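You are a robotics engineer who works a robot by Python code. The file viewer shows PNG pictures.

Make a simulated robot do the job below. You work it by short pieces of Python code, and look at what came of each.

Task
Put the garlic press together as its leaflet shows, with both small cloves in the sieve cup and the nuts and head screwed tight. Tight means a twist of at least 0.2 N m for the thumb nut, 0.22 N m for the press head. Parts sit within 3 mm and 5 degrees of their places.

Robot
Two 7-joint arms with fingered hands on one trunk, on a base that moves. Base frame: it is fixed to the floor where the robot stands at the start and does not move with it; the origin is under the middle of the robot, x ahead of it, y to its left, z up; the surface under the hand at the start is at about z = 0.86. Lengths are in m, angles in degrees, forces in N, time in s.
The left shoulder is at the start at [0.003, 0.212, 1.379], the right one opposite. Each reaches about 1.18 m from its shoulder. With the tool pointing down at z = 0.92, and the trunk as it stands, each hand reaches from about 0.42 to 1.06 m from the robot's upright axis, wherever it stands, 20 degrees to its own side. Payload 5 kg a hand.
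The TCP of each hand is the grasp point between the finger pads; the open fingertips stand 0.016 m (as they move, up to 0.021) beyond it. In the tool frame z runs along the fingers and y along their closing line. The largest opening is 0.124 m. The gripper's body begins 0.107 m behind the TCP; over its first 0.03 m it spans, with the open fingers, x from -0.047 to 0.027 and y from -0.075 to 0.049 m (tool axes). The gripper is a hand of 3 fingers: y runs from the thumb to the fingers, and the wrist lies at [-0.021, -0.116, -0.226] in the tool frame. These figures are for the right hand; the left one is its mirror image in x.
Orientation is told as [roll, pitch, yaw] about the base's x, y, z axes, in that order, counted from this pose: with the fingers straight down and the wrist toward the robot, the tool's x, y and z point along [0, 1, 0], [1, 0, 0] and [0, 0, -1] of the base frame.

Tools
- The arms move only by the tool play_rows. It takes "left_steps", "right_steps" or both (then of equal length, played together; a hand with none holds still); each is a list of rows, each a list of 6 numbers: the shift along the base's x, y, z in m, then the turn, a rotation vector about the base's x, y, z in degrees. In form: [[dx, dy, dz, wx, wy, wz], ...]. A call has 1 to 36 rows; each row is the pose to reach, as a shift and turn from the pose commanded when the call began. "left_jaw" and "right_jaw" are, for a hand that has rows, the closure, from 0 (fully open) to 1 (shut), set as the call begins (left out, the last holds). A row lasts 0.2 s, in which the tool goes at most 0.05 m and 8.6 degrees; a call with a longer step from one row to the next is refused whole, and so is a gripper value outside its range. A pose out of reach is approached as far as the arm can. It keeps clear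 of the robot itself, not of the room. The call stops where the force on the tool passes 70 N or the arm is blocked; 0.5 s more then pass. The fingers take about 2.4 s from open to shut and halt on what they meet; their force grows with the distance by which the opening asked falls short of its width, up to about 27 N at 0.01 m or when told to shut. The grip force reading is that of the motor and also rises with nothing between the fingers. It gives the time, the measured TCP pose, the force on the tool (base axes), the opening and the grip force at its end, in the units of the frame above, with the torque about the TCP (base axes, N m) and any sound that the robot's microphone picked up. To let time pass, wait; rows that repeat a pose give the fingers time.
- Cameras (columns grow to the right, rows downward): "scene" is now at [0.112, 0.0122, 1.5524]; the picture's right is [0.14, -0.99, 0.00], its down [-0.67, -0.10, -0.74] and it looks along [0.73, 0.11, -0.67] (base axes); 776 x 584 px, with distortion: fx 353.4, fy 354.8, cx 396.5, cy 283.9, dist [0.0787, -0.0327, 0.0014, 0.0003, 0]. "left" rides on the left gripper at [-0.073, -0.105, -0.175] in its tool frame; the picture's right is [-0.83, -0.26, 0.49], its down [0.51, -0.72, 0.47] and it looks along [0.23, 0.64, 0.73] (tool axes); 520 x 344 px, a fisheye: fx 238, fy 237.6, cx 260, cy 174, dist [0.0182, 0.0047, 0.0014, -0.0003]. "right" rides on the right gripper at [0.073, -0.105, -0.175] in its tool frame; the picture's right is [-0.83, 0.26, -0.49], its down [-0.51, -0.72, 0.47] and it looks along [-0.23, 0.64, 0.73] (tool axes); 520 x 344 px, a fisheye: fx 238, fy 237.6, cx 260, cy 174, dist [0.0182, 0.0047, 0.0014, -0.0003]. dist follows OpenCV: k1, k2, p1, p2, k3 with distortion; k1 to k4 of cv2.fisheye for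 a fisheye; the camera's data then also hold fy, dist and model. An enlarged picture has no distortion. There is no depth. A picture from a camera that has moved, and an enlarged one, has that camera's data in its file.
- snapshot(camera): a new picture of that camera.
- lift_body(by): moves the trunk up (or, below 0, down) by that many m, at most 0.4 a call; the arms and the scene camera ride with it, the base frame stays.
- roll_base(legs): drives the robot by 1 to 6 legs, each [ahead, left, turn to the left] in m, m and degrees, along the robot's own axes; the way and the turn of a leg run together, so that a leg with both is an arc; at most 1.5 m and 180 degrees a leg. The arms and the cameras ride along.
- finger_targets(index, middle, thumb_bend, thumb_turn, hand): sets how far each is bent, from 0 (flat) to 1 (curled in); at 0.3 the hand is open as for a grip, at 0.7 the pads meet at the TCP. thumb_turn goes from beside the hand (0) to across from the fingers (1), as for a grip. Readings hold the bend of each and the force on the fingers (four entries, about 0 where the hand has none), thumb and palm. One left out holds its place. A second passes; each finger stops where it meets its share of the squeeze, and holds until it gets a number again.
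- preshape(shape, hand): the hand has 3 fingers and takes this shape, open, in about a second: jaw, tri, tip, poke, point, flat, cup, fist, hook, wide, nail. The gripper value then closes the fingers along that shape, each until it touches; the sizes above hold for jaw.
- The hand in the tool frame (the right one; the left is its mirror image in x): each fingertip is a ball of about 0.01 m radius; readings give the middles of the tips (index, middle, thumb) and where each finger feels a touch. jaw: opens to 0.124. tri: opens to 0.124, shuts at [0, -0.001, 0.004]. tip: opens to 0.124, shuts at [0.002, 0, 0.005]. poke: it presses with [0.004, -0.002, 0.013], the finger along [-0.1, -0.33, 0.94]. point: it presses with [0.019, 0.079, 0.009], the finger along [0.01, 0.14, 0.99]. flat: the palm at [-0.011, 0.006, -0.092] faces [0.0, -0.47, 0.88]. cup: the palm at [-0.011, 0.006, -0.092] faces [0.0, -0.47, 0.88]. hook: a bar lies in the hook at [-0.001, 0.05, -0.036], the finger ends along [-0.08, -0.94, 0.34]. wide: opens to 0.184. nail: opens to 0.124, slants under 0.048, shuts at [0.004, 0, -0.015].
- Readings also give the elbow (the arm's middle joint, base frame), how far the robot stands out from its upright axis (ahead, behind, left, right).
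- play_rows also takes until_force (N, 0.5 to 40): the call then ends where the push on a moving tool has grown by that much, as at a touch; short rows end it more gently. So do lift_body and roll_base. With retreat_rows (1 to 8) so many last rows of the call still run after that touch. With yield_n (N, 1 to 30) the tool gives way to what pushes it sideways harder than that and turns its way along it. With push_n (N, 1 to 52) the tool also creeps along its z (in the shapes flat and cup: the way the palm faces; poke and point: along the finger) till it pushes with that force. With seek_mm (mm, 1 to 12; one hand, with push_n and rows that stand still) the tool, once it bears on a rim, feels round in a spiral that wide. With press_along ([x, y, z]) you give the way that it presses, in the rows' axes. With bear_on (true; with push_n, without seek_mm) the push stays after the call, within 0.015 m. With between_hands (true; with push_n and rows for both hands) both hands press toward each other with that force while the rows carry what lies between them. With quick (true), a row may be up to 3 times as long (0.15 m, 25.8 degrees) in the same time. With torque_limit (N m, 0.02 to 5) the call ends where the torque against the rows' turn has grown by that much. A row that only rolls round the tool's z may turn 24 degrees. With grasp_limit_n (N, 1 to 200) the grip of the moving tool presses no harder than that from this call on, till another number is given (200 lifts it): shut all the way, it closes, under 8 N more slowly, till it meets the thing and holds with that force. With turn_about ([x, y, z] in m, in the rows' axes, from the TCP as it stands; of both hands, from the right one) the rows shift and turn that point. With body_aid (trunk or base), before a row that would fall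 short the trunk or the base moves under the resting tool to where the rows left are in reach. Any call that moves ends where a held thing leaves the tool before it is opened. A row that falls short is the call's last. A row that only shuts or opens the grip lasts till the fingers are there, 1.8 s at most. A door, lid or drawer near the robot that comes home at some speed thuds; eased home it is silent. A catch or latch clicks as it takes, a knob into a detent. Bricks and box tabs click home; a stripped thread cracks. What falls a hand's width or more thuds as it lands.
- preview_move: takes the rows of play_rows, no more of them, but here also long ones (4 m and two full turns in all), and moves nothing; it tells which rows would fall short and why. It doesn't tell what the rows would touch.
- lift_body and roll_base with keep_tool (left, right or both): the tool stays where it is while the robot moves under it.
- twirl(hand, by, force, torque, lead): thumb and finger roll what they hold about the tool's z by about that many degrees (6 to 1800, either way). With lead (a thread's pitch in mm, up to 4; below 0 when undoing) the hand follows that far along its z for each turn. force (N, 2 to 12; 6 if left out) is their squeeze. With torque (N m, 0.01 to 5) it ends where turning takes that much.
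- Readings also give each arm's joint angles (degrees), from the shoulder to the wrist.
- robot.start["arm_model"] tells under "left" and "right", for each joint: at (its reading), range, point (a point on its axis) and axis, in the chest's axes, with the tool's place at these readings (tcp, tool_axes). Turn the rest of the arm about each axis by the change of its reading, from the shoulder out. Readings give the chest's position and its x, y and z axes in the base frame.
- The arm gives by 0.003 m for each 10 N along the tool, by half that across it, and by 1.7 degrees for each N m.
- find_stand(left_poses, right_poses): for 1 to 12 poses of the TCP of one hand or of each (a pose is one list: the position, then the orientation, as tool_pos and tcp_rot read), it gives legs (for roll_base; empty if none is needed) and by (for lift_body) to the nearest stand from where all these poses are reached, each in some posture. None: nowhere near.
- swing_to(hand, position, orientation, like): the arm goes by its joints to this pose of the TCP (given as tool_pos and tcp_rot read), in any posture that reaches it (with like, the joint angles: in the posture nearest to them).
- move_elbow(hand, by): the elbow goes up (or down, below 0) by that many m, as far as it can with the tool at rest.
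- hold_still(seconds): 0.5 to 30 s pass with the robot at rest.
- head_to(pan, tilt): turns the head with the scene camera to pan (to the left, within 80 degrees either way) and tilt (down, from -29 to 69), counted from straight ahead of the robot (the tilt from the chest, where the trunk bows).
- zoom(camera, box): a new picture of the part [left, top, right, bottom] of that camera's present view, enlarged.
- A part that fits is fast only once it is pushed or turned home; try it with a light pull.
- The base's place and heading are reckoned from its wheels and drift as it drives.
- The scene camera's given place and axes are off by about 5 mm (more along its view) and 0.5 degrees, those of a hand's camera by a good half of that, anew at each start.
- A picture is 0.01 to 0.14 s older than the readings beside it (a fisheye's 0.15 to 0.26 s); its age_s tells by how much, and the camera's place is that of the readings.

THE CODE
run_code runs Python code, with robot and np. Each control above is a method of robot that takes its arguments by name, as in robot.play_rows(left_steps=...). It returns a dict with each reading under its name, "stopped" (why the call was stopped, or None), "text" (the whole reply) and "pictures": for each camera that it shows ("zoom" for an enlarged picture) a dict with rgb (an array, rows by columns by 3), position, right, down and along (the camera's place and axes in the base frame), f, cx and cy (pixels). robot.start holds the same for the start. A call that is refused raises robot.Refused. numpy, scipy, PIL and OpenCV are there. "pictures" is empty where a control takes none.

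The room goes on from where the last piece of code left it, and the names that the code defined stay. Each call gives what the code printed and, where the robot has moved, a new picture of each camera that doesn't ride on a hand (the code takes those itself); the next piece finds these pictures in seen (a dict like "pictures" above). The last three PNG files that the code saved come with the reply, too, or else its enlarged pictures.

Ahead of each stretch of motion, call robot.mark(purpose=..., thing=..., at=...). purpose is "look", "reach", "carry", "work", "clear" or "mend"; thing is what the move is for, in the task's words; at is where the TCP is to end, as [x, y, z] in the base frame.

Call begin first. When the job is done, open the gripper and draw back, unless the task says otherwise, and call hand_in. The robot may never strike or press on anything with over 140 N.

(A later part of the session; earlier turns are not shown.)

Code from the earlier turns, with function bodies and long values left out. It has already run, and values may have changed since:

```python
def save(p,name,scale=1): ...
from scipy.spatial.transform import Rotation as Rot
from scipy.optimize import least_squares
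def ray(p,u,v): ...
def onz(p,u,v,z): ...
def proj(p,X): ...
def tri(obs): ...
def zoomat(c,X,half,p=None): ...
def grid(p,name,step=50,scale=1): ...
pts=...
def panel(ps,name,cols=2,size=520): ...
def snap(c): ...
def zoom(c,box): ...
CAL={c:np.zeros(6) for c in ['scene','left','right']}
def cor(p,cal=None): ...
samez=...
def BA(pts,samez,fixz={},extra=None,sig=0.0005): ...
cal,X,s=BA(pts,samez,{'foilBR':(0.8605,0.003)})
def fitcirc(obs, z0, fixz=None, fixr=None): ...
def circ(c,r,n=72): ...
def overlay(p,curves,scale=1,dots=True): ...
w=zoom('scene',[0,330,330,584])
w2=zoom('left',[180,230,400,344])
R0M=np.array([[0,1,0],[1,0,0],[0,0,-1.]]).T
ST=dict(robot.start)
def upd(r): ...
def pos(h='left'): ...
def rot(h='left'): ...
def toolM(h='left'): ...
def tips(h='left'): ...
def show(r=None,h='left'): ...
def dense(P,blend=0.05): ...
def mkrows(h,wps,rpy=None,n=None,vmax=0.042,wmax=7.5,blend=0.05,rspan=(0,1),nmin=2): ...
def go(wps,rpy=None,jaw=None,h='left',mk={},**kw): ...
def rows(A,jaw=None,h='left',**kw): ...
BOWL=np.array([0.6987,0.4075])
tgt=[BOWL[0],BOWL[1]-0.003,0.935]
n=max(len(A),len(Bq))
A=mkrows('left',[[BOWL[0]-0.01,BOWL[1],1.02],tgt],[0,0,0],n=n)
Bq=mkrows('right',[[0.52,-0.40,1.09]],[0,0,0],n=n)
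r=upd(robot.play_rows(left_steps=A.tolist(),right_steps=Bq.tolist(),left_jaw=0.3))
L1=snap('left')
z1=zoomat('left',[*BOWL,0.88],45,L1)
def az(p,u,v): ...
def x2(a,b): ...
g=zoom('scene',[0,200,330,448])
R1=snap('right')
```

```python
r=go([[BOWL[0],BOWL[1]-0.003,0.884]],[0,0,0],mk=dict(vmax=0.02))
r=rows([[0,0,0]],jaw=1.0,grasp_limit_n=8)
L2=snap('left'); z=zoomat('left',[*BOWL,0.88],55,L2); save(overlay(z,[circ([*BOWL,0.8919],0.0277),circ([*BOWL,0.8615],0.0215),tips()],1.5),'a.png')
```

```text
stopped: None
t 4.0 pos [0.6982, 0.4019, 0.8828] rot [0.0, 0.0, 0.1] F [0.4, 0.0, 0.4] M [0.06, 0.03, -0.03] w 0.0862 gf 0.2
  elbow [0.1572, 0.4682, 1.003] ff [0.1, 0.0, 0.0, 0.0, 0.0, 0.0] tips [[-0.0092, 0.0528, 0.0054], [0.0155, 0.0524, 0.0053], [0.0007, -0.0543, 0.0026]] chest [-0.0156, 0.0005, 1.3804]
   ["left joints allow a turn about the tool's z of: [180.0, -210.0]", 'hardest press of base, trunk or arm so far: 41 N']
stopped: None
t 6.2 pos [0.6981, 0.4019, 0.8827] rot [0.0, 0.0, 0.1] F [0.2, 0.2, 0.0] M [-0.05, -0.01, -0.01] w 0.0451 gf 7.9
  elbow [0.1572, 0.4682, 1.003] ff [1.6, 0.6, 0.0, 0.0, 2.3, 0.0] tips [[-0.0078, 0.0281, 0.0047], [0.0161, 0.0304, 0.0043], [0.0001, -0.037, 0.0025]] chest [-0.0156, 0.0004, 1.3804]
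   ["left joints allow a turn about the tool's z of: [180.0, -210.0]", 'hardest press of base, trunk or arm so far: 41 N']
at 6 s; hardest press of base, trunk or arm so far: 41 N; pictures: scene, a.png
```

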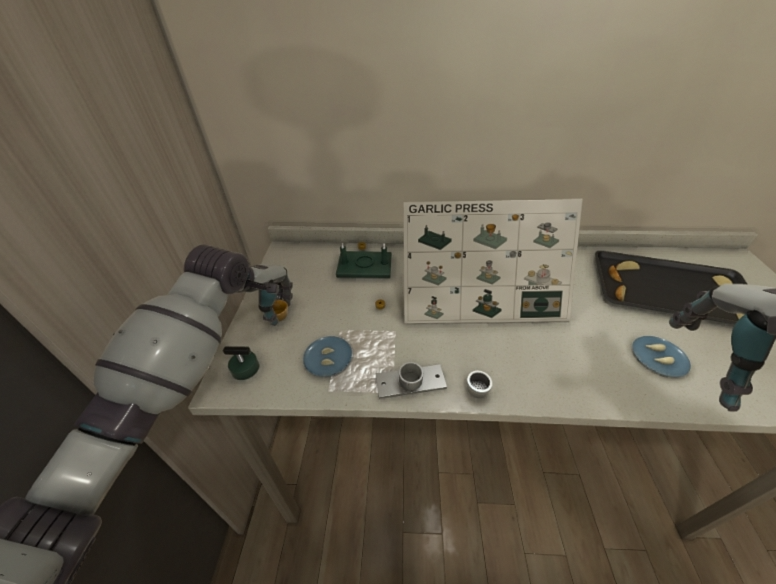

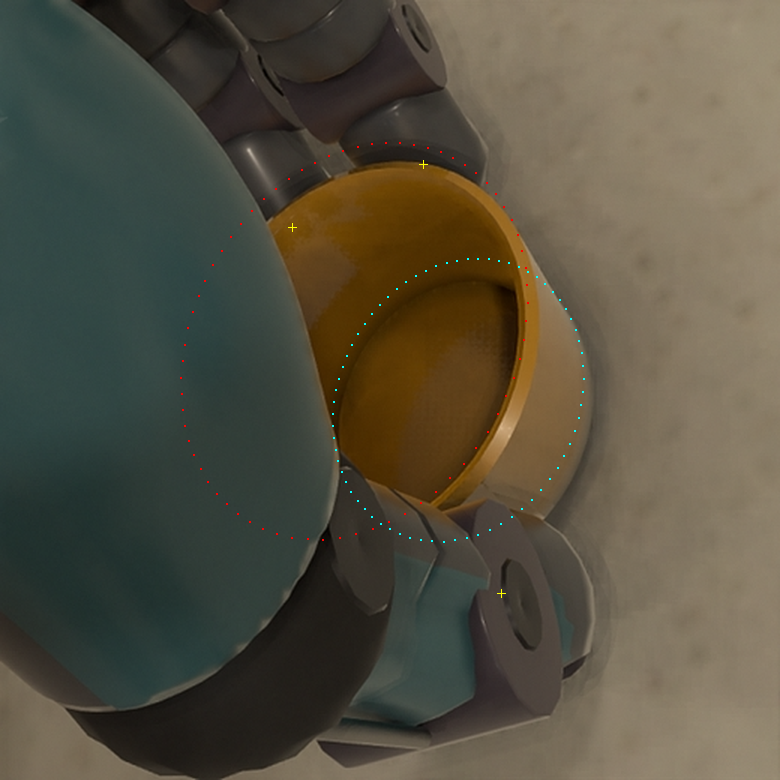

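```python
P=[(270,217),(340,172),(400,161),(470,178),(515,225),(538,300),(530,390),(495,470)]
c,e=fitcirc([(z,[(u/1.5,v/1.5) for u,v in P])],0.8915,fixz=0.8915,fixr=0.0272); print(c,e)
off_b=c[:3]-pos(); print('bowl rim centre from TCP',off_b)
RING=np.array([0.9209,0.2282])
robot.mark(purpose='carry',thing='bowl',at=[RING[0]-off_b[0],RING[1]-off_b[1],0.9])
p=pos()
r=go([[p[0],p[1]-0.005,0.945],[0.77,0.26,0.975],[RING[0]-off_b[0],RING[1]-off_b[1],0.97],[RING[0]-off_b[0],RING[1]-off_b[1],0.915]],[0,0,0],mk=dict(vmax=0.04))
L3=snap('left'); z=zoomat('left',[*RING,0.895],60,L3); cb=pos()+off_b
save(overlay(z,[circ(cb,0.0272),circ(cb-[0,0,0.03],0.0215),circ([*RING,0.8835],0.0267),circ([*RING,0.8835],0.023)],1.5),'a.png')
zs=zoomat('scene',[*RING,0.9],30); save(overlay(zs,[circ(cb,0.0272),circ(cb-[0,0,0.03],0.0215),circ([*RING,0.8835],0.0267),circ([*RING,0.8835],0.023)],1.5),'b.png')
save(L3,'c.png',2)
```

```text
[0.6955 0.4064 0.8915 0.0272] 0.00040537520656482024
bowl rim centre from TCP [-0.0026  0.0045  0.0088]
stopped: None
t 9.5 pos [0.9246, 0.2243, 0.9149] rot [0.0, 0.0, 0.1] F [0.6, 0.1, -1.4] M [0.01, -0.02, 0.04] w 0.0402 gf 8.1
  elbow [0.3756, 0.3088, 1.0883] ff [3.5, 5.3, 0.1, 0.0, 8.1, 0.0] tips [[-0.008, 0.0256, 0.0043], [0.0159, 0.029, 0.0053], [-0.0007, -0.0337, 0.0042]] chest [-0.0155, 0.0002, 1.3804]
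   ["left joints allow a turn about the tool's z of: [60.0, -80.0]", 'hardest press of base, trunk or arm so far: 41 N']
at 10 s; hardest press of base, trunk or arm so far: 41 N; pictures: scene, a.png, b.png, c.png
```

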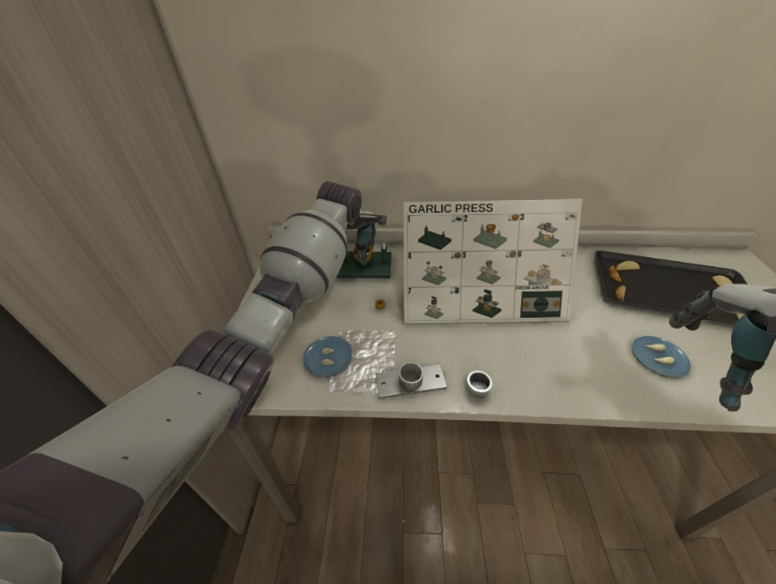

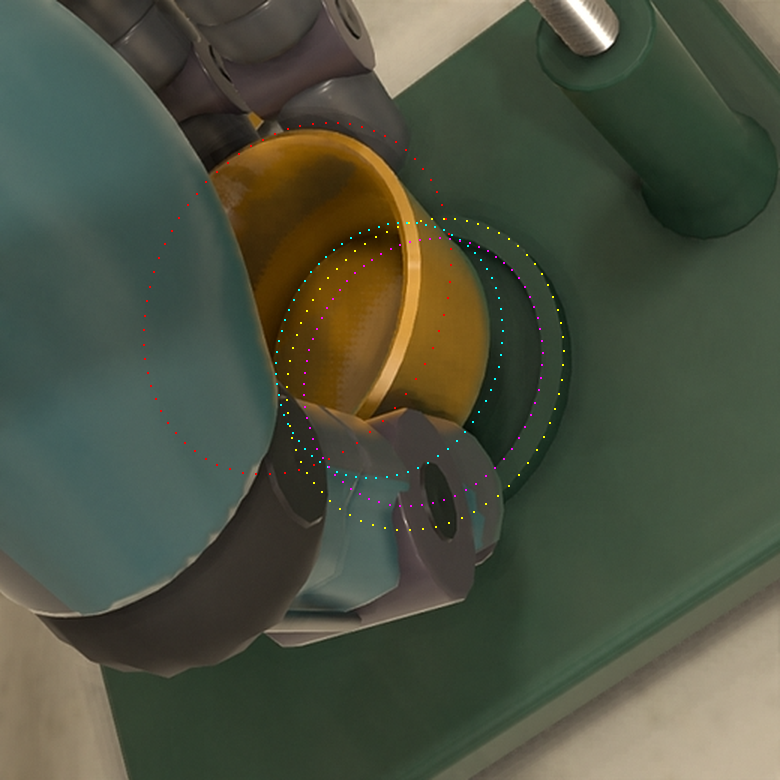

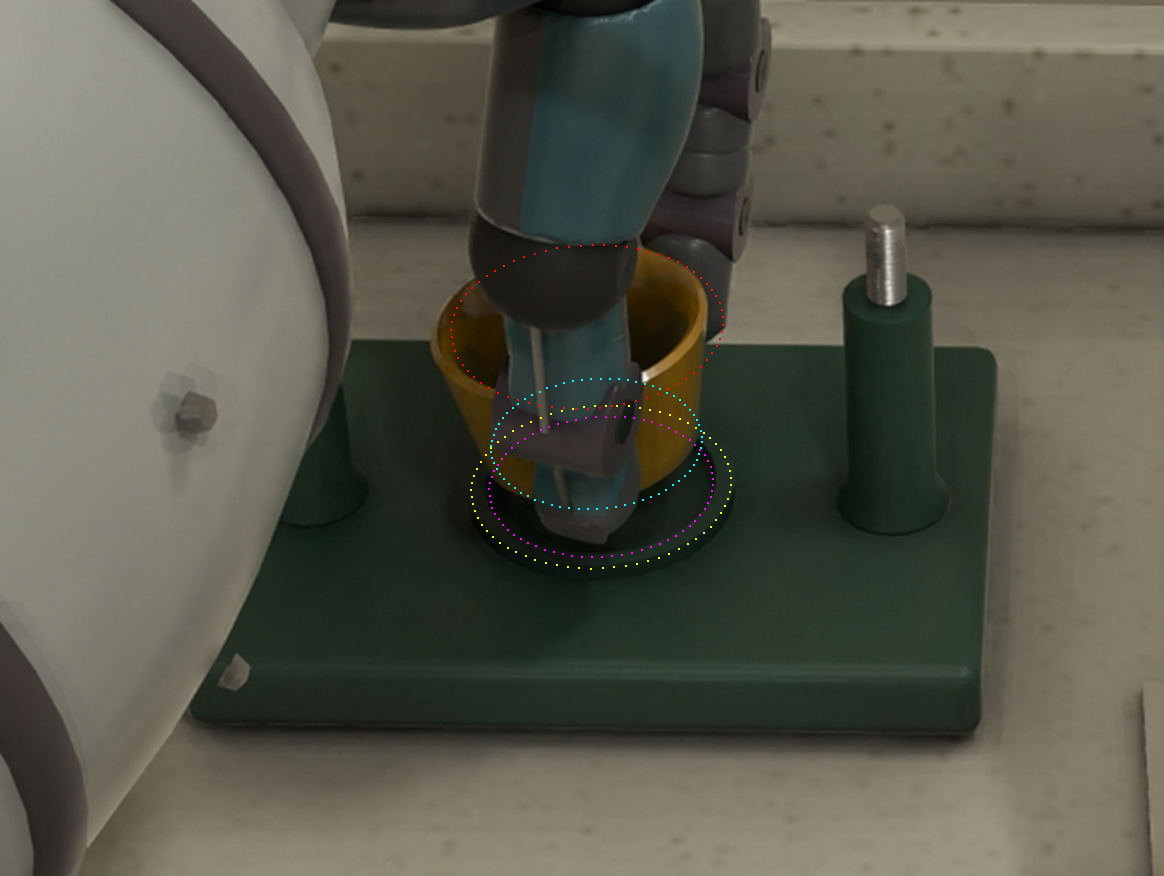

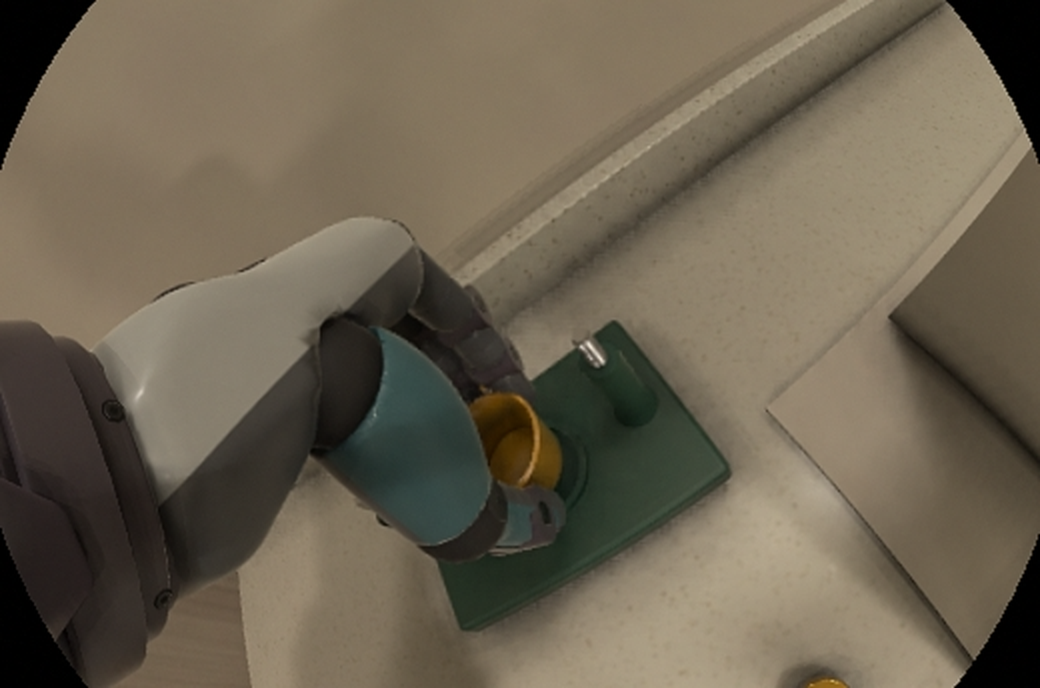

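```python
def bodycirc(x,r,zb,n=360):
    Rm=Rot.from_rotvec([x[3],x[4],0]).as_matrix()
    return np.array(x[:3])+circ([0,0,zb],r,n)@Rm.T
def segd(uv,q):
    a=uv[:-1];b=uv[1:];ab=b-a
    t=np.clip(((q-a)*ab).sum(1)/np.maximum((ab*ab).sum(1),1e-12),0,1); c=a+ab*t[:,None]; d=np.linalg.norm(c-q,axis=1); i=d.argmin()
    n=np.array([ab[i,1],-ab[i,0]]); n/=np.linalg.norm(n); return float((q-c[i])@n)
def fitbody(obs,x0,prior=(0.02,0.02,0.02,0.5,0.5)):
    # obs: (p,r,zb,[(u,v)],scale)
    Q=[(cor(p),r,zb,(np.array(l,float)+0.5)/s-0.5) for p,r,zb,l,s in obs]
    def res(x):
        out=[]
        for q,r,zb,l in Q:
            uv=proj(q,bodycirc(x,r,zb)); out+=[segd(uv,a) for a in l]
        return np.r_[out,(x-np.array(x0))/np.array(prior)]
    s=least_squares(res,x0,x_scale=[.001,.001,.001,.02,.02],loss='soft_l1')
    return s.x,float(np.std(s.fun[:-5]))
ob=[(z,0.0272,0,[(212,173),(260,140),(310,129),(365,144),(405,190),(421,260),(412,340),(385,400)],1.5),
(z,0.0215,-0.03,[(470,262),(488,310),(488,360),(470,420)],1.5),
(zs,0.0272,0,[(432,345),(445,305),(470,281),(645,249),(685,270),(707,305),(690,355),(650,382),(460,388)],1.5),
(zs,0.0215,-0.03,[(500,478),(530,493),(650,482),(680,462)],1.5)]
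xb,e=fitbody(ob,[*cb,0,0]); print(xb[:3],np.degrees(xb[3:]),e,'bottom centre',bodycirc(xb,0,-0.03)[0])
panel([overlay(z,[bodycirc(xb,0.0272,0,72),bodycirc(xb,0.0215,-0.03,72)]),overlay(zs,[bodycirc(xb,0.0272,0,72),bodycirc(xb,0.0215,-0.03,72)])],'a.png')
```

```text
[0.9217 0.2322 0.9244] [-4.2786 -0.7302] 1.7187021912791844 bottom centre [0.922  0.23   0.8945]
at 10 s; hardest press of base, trunk or arm so far: 41 N; pictures: a.png
```

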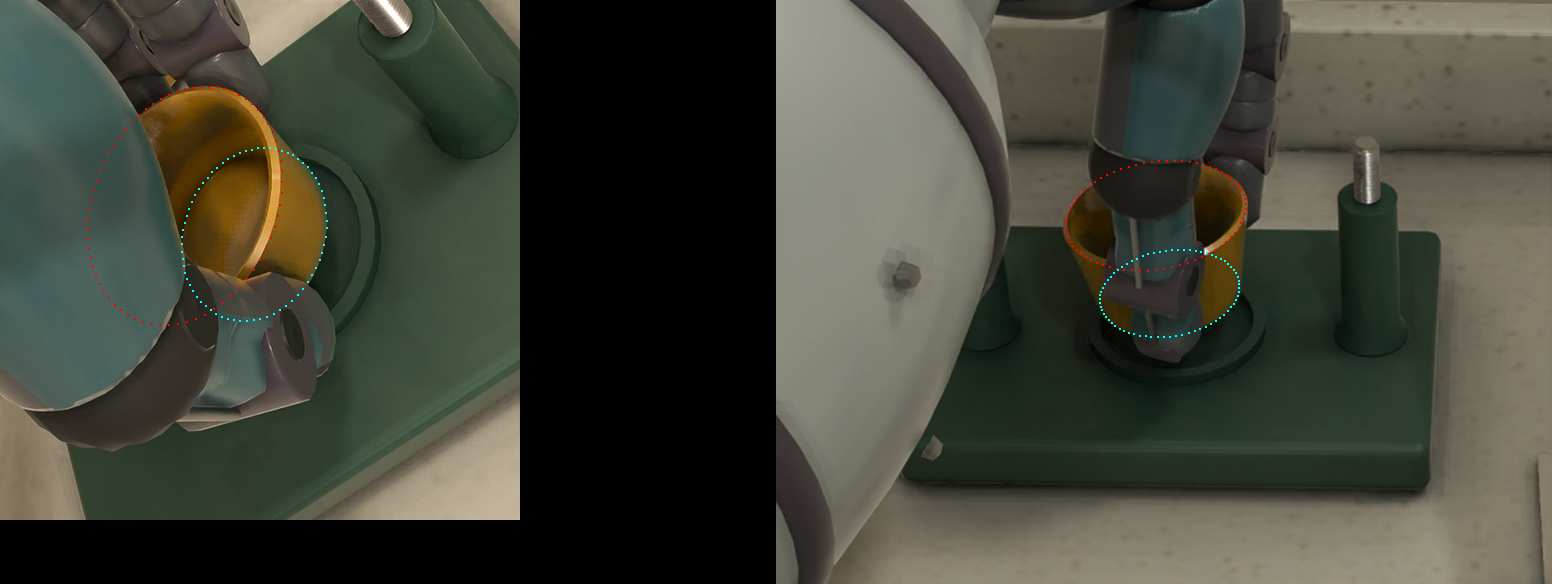

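```python
foot=bodycirc(xb,0,-0.03)[0]; ta=foot-pos()
d=np.r_[RING-foot[:2]]
A=[[d[0],d[1],-0.005,3.5,0.5,0],[d[0],d[1],-0.009,4,0.7,0],[d[0],d[1],-0.012,4,0.7,0],[d[0],d[1],-0.0145,4,0.7,0],[d[0],d[1],-0.0165,4,0.7,0],[d[0],d[1],-0.018,4,0.7,0]]
r=rows(A,turn_about=ta.tolist(),until_force=3)
L3=snap('left'); z=zoomat('left',[*RING,0.895],60,L3); zs=zoomat('scene',[*RING,0.9],30)
cs=[circ([*RING,0.9085],0.0272),circ([*RING,0.8785],0.0215),circ([*RING,0.8835],0.0267)]
save(overlay(z,cs,1.5),'a.png');save(overlay(zs,cs,1.5),'b.png')
```

```text
stopped: stopped in row 6 (left hand): the force on the tool changed by as much as was asked; the commanded pose now lies on the row's line, as far along as the tool got
t 11.5 pos [0.9234, 0.2206, 0.899] rot [4.0, 0.6, -0.4] F [0.7, -0.3, 0.5] M [-0.03, -0.01, -0.04] w 0.041 gf 8.1
  elbow [0.3757, 0.3018, 1.0907] ff [3.8, 5.6, 0.0, 0.0, 7.8, 0.1] tips [[-0.0084, 0.0258, 0.0047], [0.0159, 0.029, 0.0053], [-0.0007, -0.0337, 0.0042]] chest [-0.0155, 0.0003, 1.3804]
   ["left joints allow a turn about the tool's z of: [60.0, -70.0]", 'hardest press of base, trunk or arm so far: 41 N', "stopped in row 6 (left hand): the force on the tool changed by as much as was asked; the commanded pose now lies on the row's line, as far along as the tool got"]
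at 12 s; hardest press of base, trunk or arm so far: 41 N; pictures: scene, a.png, b.png
```

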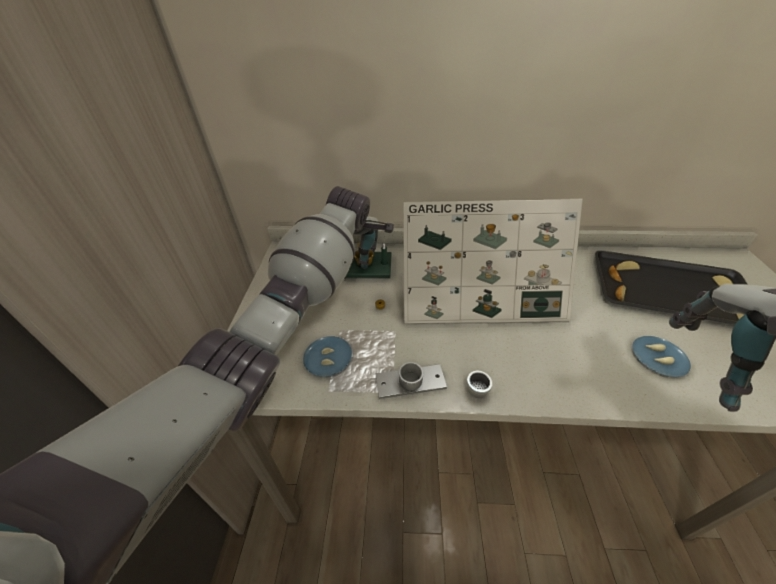

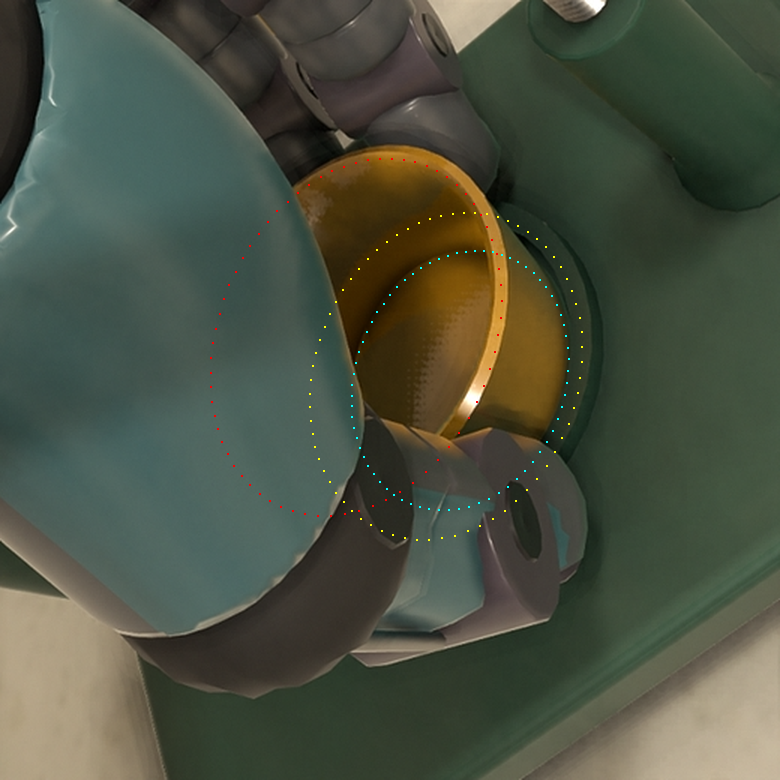

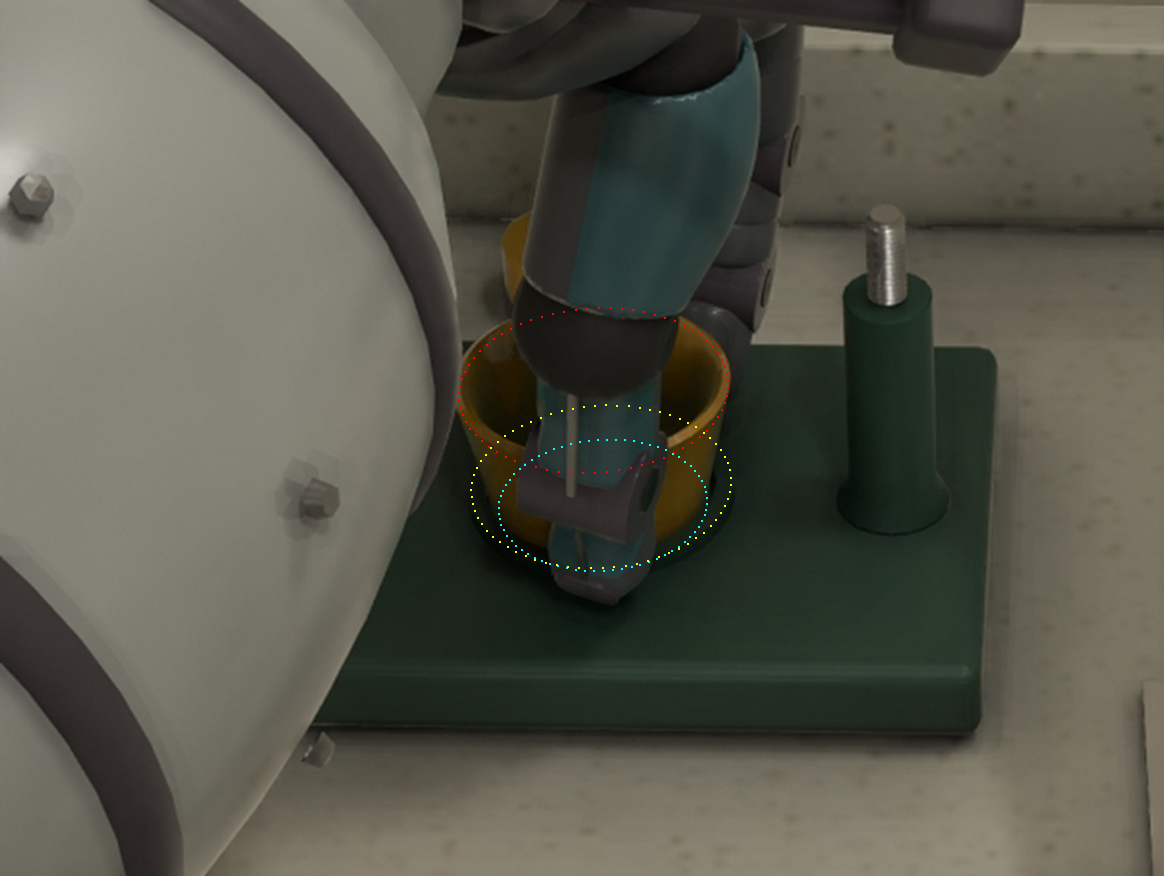

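```python
robot.mark(purpose='clear',thing='bowl',at=[0.92,0.222,0.97])
r=rows([[0,0,0]],jaw=0.36)
BAR=np.array([0.5495,0.0447])
def tooloff(yaw,tx,ty):  # base xy of a tool-frame offset at this yaw
    a=np.radians(yaw); return tx*np.array([-np.sin(a),np.cos(a)])+ty*np.array([np.cos(a),np.sin(a)])
gB=BAR-tooloff(11,0.004,-0.002)
robot.mark(purpose='reach',thing='bridge',at=[*gB,0.888])
p=pos()
r=go([[p[0],p[1],0.985],[0.74,0.20,1.0],[gB[0],gB[1],0.98],[gB[0],gB[1],0.93]],[0,0,11],mk=dict(vmax=0.045,rspan=(0.15,0.9)))
L4=snap('left'); z=zoomat('left',[*BAR,0.88],85,L4)
plate=np.array([X['plBL'],X['plBR'],X['plFR'],X['plFL']])
save(overlay(z,[circ([*BAR,0.897],0.026),circ([*BAR,0.897],0.023),circ(X['holeR'],0.005,24),circ(X['holeL'],0.005,24),plate,tips()],2),'a.png')
zs=zoomat('scene',[*RING,0.9],30); save(overlay(zs,cs,1.5),'b.png')
```

```text
stopped: None
t 13.1 pos [0.9233, 0.2207, 0.8992] rot [3.9, 0.6, -0.2] F [0.5, -0.6, 0.4] M [0.01, -0.02, -0.01] w 0.0779 gf 0.1
  elbow [0.3757, 0.3018, 1.0907] ff [0.0, 0.0, 0.0, 0.0, 0.0, 0.0] tips [[-0.009, 0.0493, 0.0055], [0.015, 0.0494, 0.0054], [0.0001, -0.0511, 0.0034]] chest [-0.0156, 0.0004, 1.3804]
   ["left joints allow a turn about the tool's z of: [60.0, -70.0]", 'hardest press of base, trunk or arm so far: 41 N']
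stopped: None
t 16.7 pos [0.5511, 0.0414, 0.928] rot [0.1, 0.3, 11.2] F [-0.6, -0.6, 0.6] M [0.06, 0.03, 0.03] w 0.078 gf 0.0
  elbow [0.1467, 0.2971, 0.9304] ff [0.1, 0.1, 0.1, 0.1, 0.1, 0.1] tips [[-0.009, 0.0493, 0.0055], [0.015, 0.0494, 0.0054], [0.0001, -0.0511, 0.0034]] chest [-0.0157, 0.0004, 1.3805]
   ["left joints allow a turn about the tool's z of: [260.0, -70.0]", 'hardest press of base, trunk or arm so far: 41 N']
at 17 s; hardest press of base, trunk or arm so far: 41 N; pictures: scene, a.png, b.png
```

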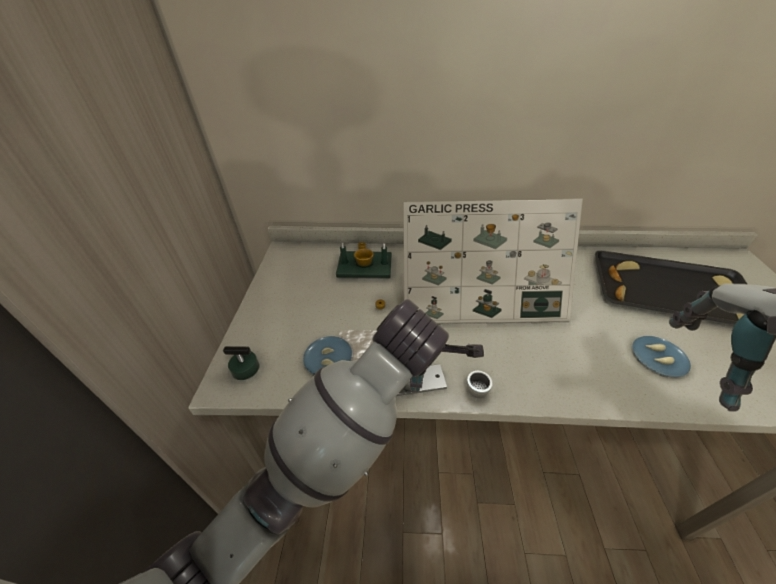

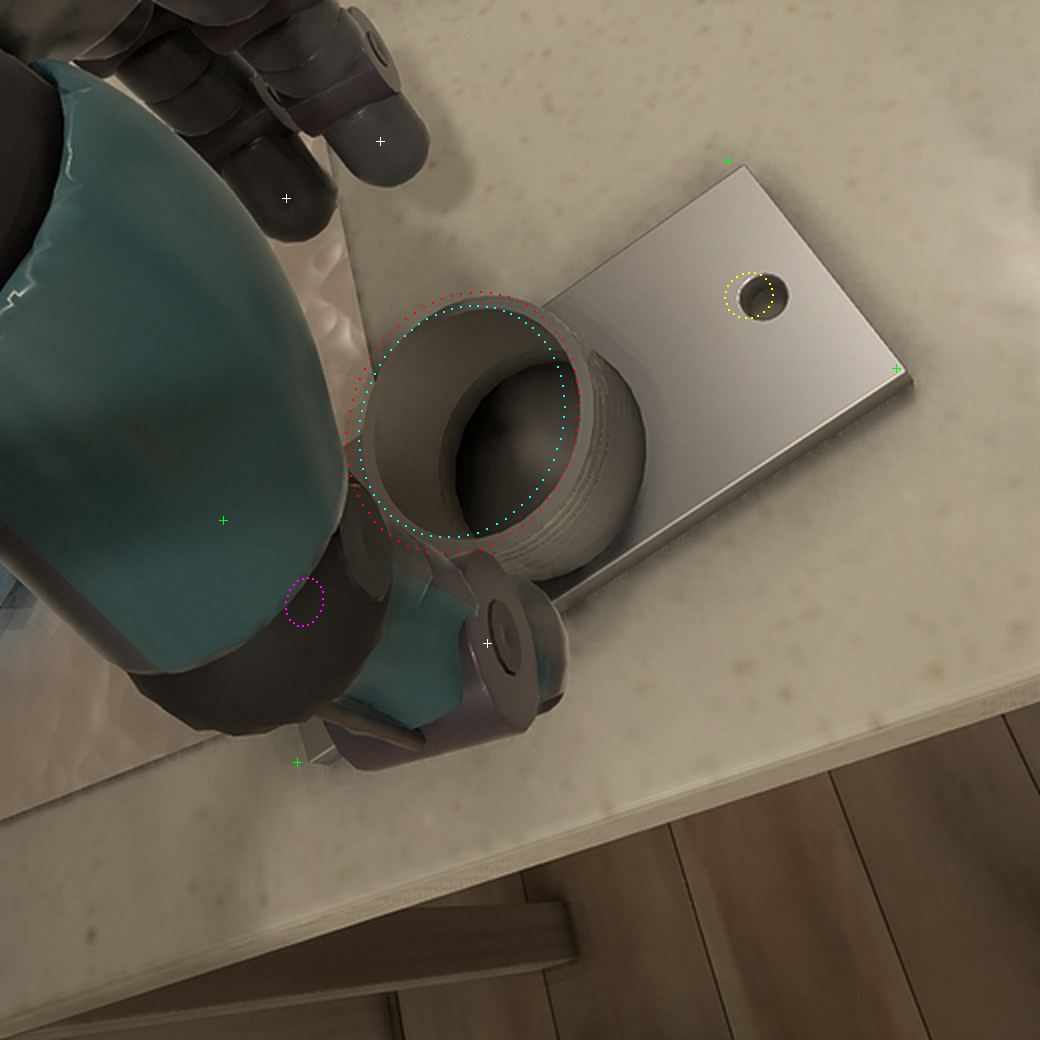

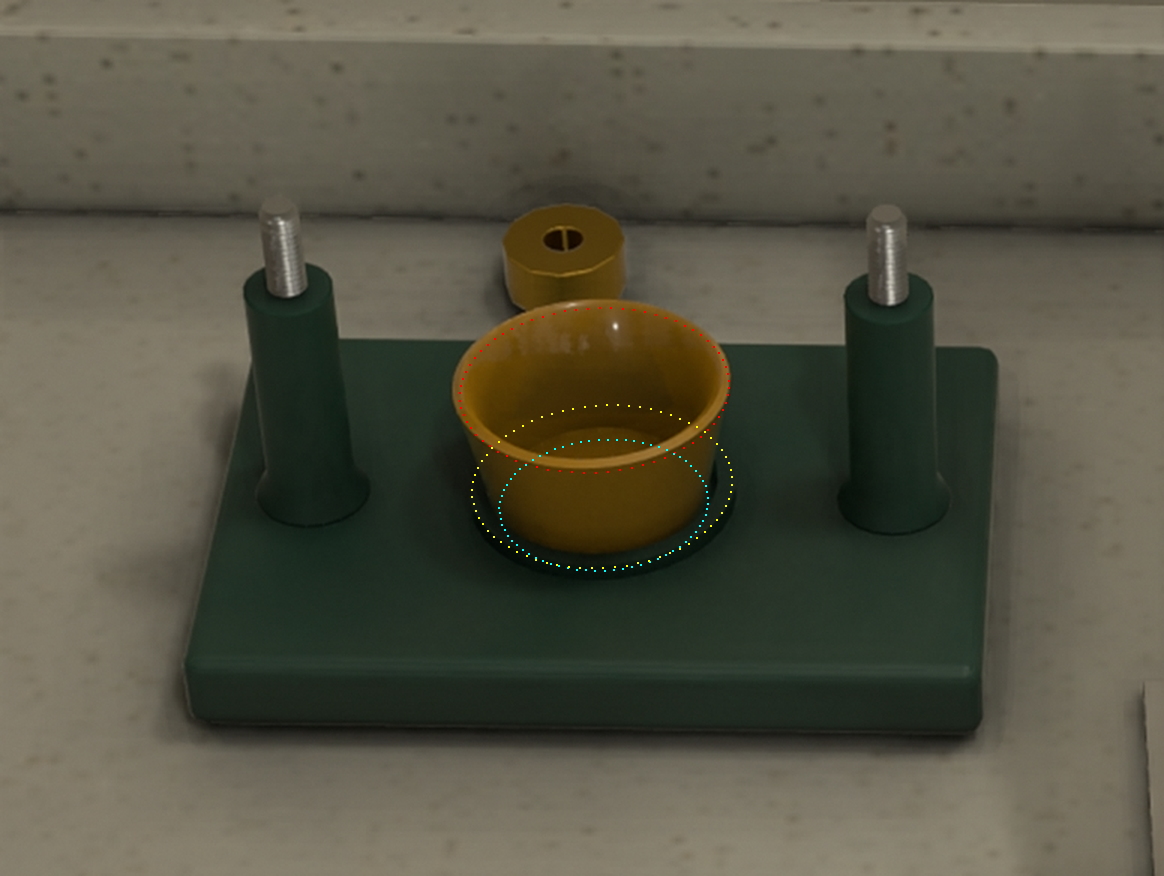

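```python
def ds(p,u,v,s): return (p,(u+0.5)/s-0.5,(v+0.5)/s-0.5)
zb4=z
print('holeR',onz(cor(z),*ds(z,763.5,296.5,2)[1:],0.8683),X['holeR'])
print('BR',onz(cor(z),*ds(z,744,165,2)[1:],0.8683),X['plBR'])
print('FR',onz(cor(z),*ds(z,906,371,2)[1:],0.8683),X['plFR'])
print('FL',onz(cor(z),*ds(z,309,762,2)[1:],0.8683),X['plFL'])
pts['holeR'].append(ds(z,763.5,296.5,2));pts['plBR'].append(ds(z,744,165,2));pts['plFR'].append(ds(z,906,371,2));pts['plFL'].append(ds(z,309,762,2))
n4=zoomat('left',X['nutnear'],22,L4); s4=zoomat('left',X['studR_top'],22,L4); s5=zoomat('left',X['studL_top'],22,L4)
panel([overlay(n4,[X['nutnear']]),overlay(s4,[X['studR_top'],X['postR_sh']]),overlay(s5,[X['studL_top'],X['postL_sh']])],'a.png',cols=3)
save(L4,'b.png',2)
```

```text
holeR [ 0.5666 -0.0148  0.8683] [ 0.5678 -0.012   0.8684]
BR [ 0.5975 -0.0191  0.8683] [ 0.5997 -0.0161  0.8683]
FR [ 0.5434 -0.0363  0.8683] [ 0.5443 -0.0347  0.8683]
FL [0.4994 0.1027 0.8683] [0.4997 0.1058 0.8682]
at 17 s; hardest press of base, trunk or arm so far: 41 N; pictures: a.png, b.png
```

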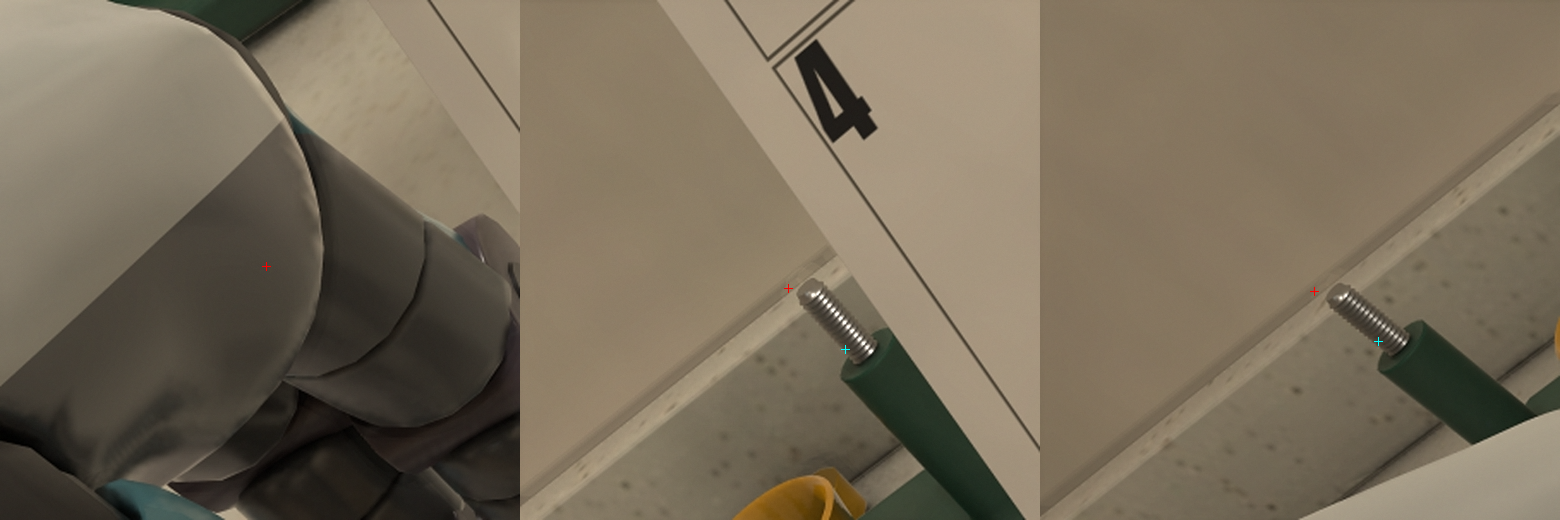

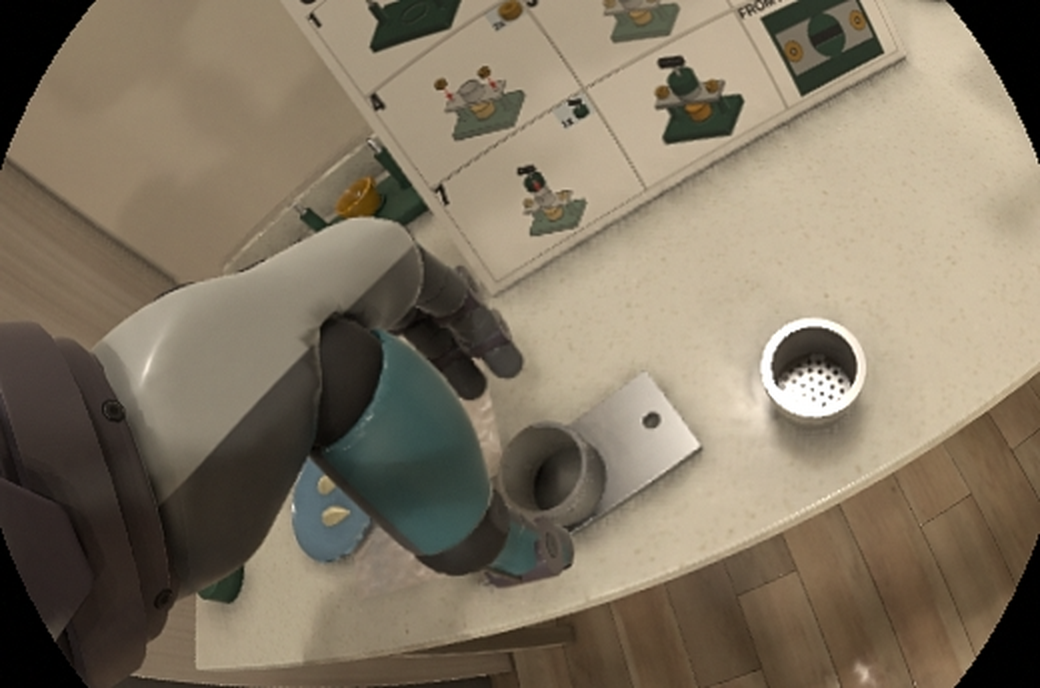

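```python
pts['studR_top'].append((s4,807-520,288)); pts['postR_sh'].append((s4,865-520,352)); pts['studL_top'].append((s5,1335-1040,293)); pts['postL_sh'].append((s5,1399-1040,343))
# fingertip balls as known points for the hand camera
tp=tips()
known=[(ds(zb4,384,142,2),tp[0]),(ds(zb4,289,196,2),tp[1])]
def BA2(pts,samez,fixz={},known=[],sig=0.0004,shot=(0.0006,0.12)):
    names=list(pts); X0=np.array([tri([(cor(p),u,v) for p,u,v in pts[k]])[0] for k in names])
    cams=['scene','left','right']; shots={}
    def prep(p,u,v):
        o,d=ray(p,u,v); M=np.stack([p['right'],p['down'],p['along']],1); U,_,Vt=np.linalg.svd(M); M=U@Vt
        key=(p['cam'],)+tuple(np.round(p['position'],3)); shots.setdefault(key,len(shots))
        return (p['cam'],o,M,M.T@d,shots[key])
    loc={k:[prep(*o) for o in pts[k]] for k in names}; kn=[(prep(*o),Xk) for o,Xk in known]
    ns=len(shots)
    def res(x):
        cal={c:x[6*i:6*i+6] for i,c in enumerate(cams)}; Rm={c:Rot.from_rotvec(cal[c][3:]).as_matrix() for c in cams}
        sh=x[18:18+6*ns].reshape(-1,6); Rs=Rot.from_rotvec(sh[:,3:]).as_matrix()
        X=dict(zip(names,x[18+6*ns:].reshape(-1,3))); r=[]
        for k in names:
            for c,o,M,dl,si in loc[k]:
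                d=Rs[si]@M@Rm[c]@dl; w=X[k]-(o+sh[si,:3]+M@cal[c][:3]); dist=np.linalg.norm(w)
                r+=list((w-d*(d@w))/(sig*max(dist,0.3)/0.6))
        for (c,o,M,dl,si),Xk in kn:
            d=M@Rm[c]@dl; w=Xk-(o+M@cal[c][:3]); r+=list((w-d*(d@w))/0.0007)
        for g in samez:
            m=np.mean([X[k][2] for k in g]); r+=[(X[k][2]-m)/0.0003 for k in g]
        for k,(z,s) in fixz.items(): r.append((X[k][2]-z)/s)
        for c in cams:
            s=1 if c=='scene' else 0.55
            r+=list(cal[c][:3]/(np.array([0.003,0.003,0.005])*s))+list(cal[c][3:]/(np.radians(0.35)*s))
        r+=list((sh[:,:3]/shot[0]).ravel())+list((sh[:,3:]/np.radians(shot[1])).ravel())
        return np.array(r)
    x0=np.r_[np.concatenate([CAL[c] for c in cams]),np.zeros(6*ns),X0.ravel()]
    s=least_squares(res,x0,loss='soft_l1',f_scale=2,x_scale=0.001)
    cal={c:s.x[6*i:6*i+6] for i,c in enumerate(cams)}
    sh=s.x[18:18+6*ns].reshape(-1,6)
    for k,i in shots.items(): print(k[0],np.array(k[1:]),sh[i,:3],np.degrees(sh[i,3:]))
    return cal,dict(zip(names,s.x[18+6*ns:].reshape(-1,3))),s
cal,X2,s=BA2(pts,samez,{'foilBR':(0.8605,0.003)},known)
for c in cal: print(c,cal[c][:3],np.degrees(cal[c][3:]))
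for k in X2: print(k,X2[k],X2[k]-X[k])
```

```text
scene [0.112 0.012 1.552] [ 0.     -0.0001 -0.0001] [0.0061 0.0058 0.0209]
left [0.469 0.375 1.359] [-0.0001  0.0001 -0.    ] [-0.0051  0.0549 -0.1594]
right [0.586 0.005 1.267] [ 0.0001 -0.0001 -0.0001] [ 0.0478 -0.0601  0.0283]
left [ 0.463 -0.053  1.103] [0.     0.0001 0.0002] [ 0.0627 -0.0731  0.0427]
scene [0.0018 0.0011 0.0025] [-0.0414 -0.1754 -0.0771]
left [-0.0004  0.001  -0.0035] [0.1194 0.0724 0.244 ]
right [0.0006 0.0002 0.004 ] [ 0.2212 -0.0458  0.0599]
studL_top [0.9155 0.2879 0.9506] [ 0.0017  0.     -0.0015]
studR_top [0.93   0.1683 0.9504] [ 0.0018 -0.0005 -0.0014]
postL_sh [0.9156 0.2876 0.9317] [ 0.002   0.0001 -0.0017]
postR_sh [0.9297 0.1682 0.9316] [ 0.0019 -0.0004 -0.0017]
ring [0.9218 0.228  0.8829] [ 0.0019 -0.0002 -0.0018]
nutfar [1.0145 0.2571 0.8753] [ 0.0024 -0.0001 -0.0019]
FL_top [0.8605 0.2995 0.8765] [ 0.0018  0.0002 -0.0019]
FR_top [0.8801 0.1429 0.8767] [ 0.0016 -0.0005 -0.0019]
BL_top [0.9666 0.3121 0.8767] [ 0.0022  0.0002 -0.0018]
BR_top [0.9859 0.1568 0.8766] [ 0.0021 -0.0005 -0.0019]
FL_bot [0.8609 0.2996 0.8626] [ 0.0017  0.0002 -0.0019]
nutnear [0.7646 0.1516 0.8754] [ 0.0012 -0.0004 -0.0019]
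holeL [0.5314 0.1014 0.8663] [ 0.0003 -0.0004 -0.0021]
holeR [ 0.5683 -0.0131  0.8662] [ 0.0005 -0.0011 -0.0022]
plBL [0.5551 0.1238 0.8657] [ 0.0004 -0.0003 -0.0023]
plBR [ 0.6    -0.0173  0.8659] [ 0.0003 -0.0011 -0.0024]
plFR [ 0.5447 -0.0352  0.8664] [ 0.0004 -0.0004 -0.002 ]
plFL [0.5    0.1055 0.8661] [ 0.0002 -0.0003 -0.0021]
foilBR [0.6855 0.1004 0.8596] [ 0.0009 -0.0005 -0.002 ]
foilBL [0.6685 0.2385 0.8593] [ 0.001   0.0001 -0.0021]
foilFL [0.5007 0.2168 0.8595] [ 0.0003  0.0001 -0.0021]
clove1tip [0.6036 0.2323 0.8646] [ 0.0007  0.0001 -0.002 ]
clove2tip [0.569  0.2228 0.8643] [ 0.0005  0.0001 -0.0021]
leafBL [0.7102 0.0784 0.8646] [ 0.001  -0.0006 -0.002 ]
at 17 s; hardest press of base, trunk or arm so far: 41 N; pictures: none, as the robot has not moved
```

```python
CAL.update(cal); X=X2; TZ=0.8595
BAR=np.array([0.5495,0.0433]); gB=BAR-tooloff(11,0.004,-0.002)
r=go([[gB[0],gB[1],0.8865]],[0,0,11],mk=dict(vmax=0.018))
r=rows([[0,0,0]]*3,jaw=1.0,grasp_limit_n=16)
L5=snap('left'); z=zoomat('left',[0.56,0.02,0.875],80,L5)
plate=np.array([X['plBL'],X['plBR'],X['plFR'],X['plFL']])
save(overlay(z,[circ([*BAR,0.895],0.026),circ([*BAR,0.895],0.023),circ(X['holeR'],0.005,24),circ(X['holeL'],0.005,24),plate,tips()],2),'a.png')
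```

```text
stopped: None
t 17.8 pos [0.5532, 0.0382, 0.8889] rot [0.1, -0.2, 10.6] F [-0.4, -0.3, 0.8] M [0.02, 0.06, -0.02] w 0.078 gf 0.1
  elbow [0.1321, 0.3045, 0.922] ff [0.0, 0.0, 0.1, 0.0, 0.0, 0.1] tips [[-0.009, 0.0493, 0.0055], [0.015, 0.0494, 0.0054], [0.0001, -0.0511, 0.0034]] chest [-0.0161, 0.0003, 1.3808]
   ["left joints allow a turn about the tool's z of: [260.0, -70.0]", 'hardest press of base, trunk or arm so far: 41 N']
stopped: None
t 20.0 pos [0.5531, 0.0381, 0.8886] rot [0.1, -0.3, 10.6] F [-0.1, 0.0, 0.5] M [0.0, -0.03, -0.02] w 0.0403 gf 15.5
  elbow [0.1316, 0.3035, 0.9236] ff [7.4, 6.9, 0.0, 0.0, 14.3, 0.0] tips [[-0.0092, 0.027, 0.0051], [0.0166, 0.0297, 0.0052], [-0.0016, -0.0348, 0.0044]] chest [-0.0161, 0.0004, 1.3808]
   ["left joints allow a turn about the tool's z of: [260.0, -70.0]", 'hardest press of base, trunk or arm so far: 41 N']
at 20 s; hardest press of base, trunk or arm so far: 41 N; pictures: scene, a.png
```

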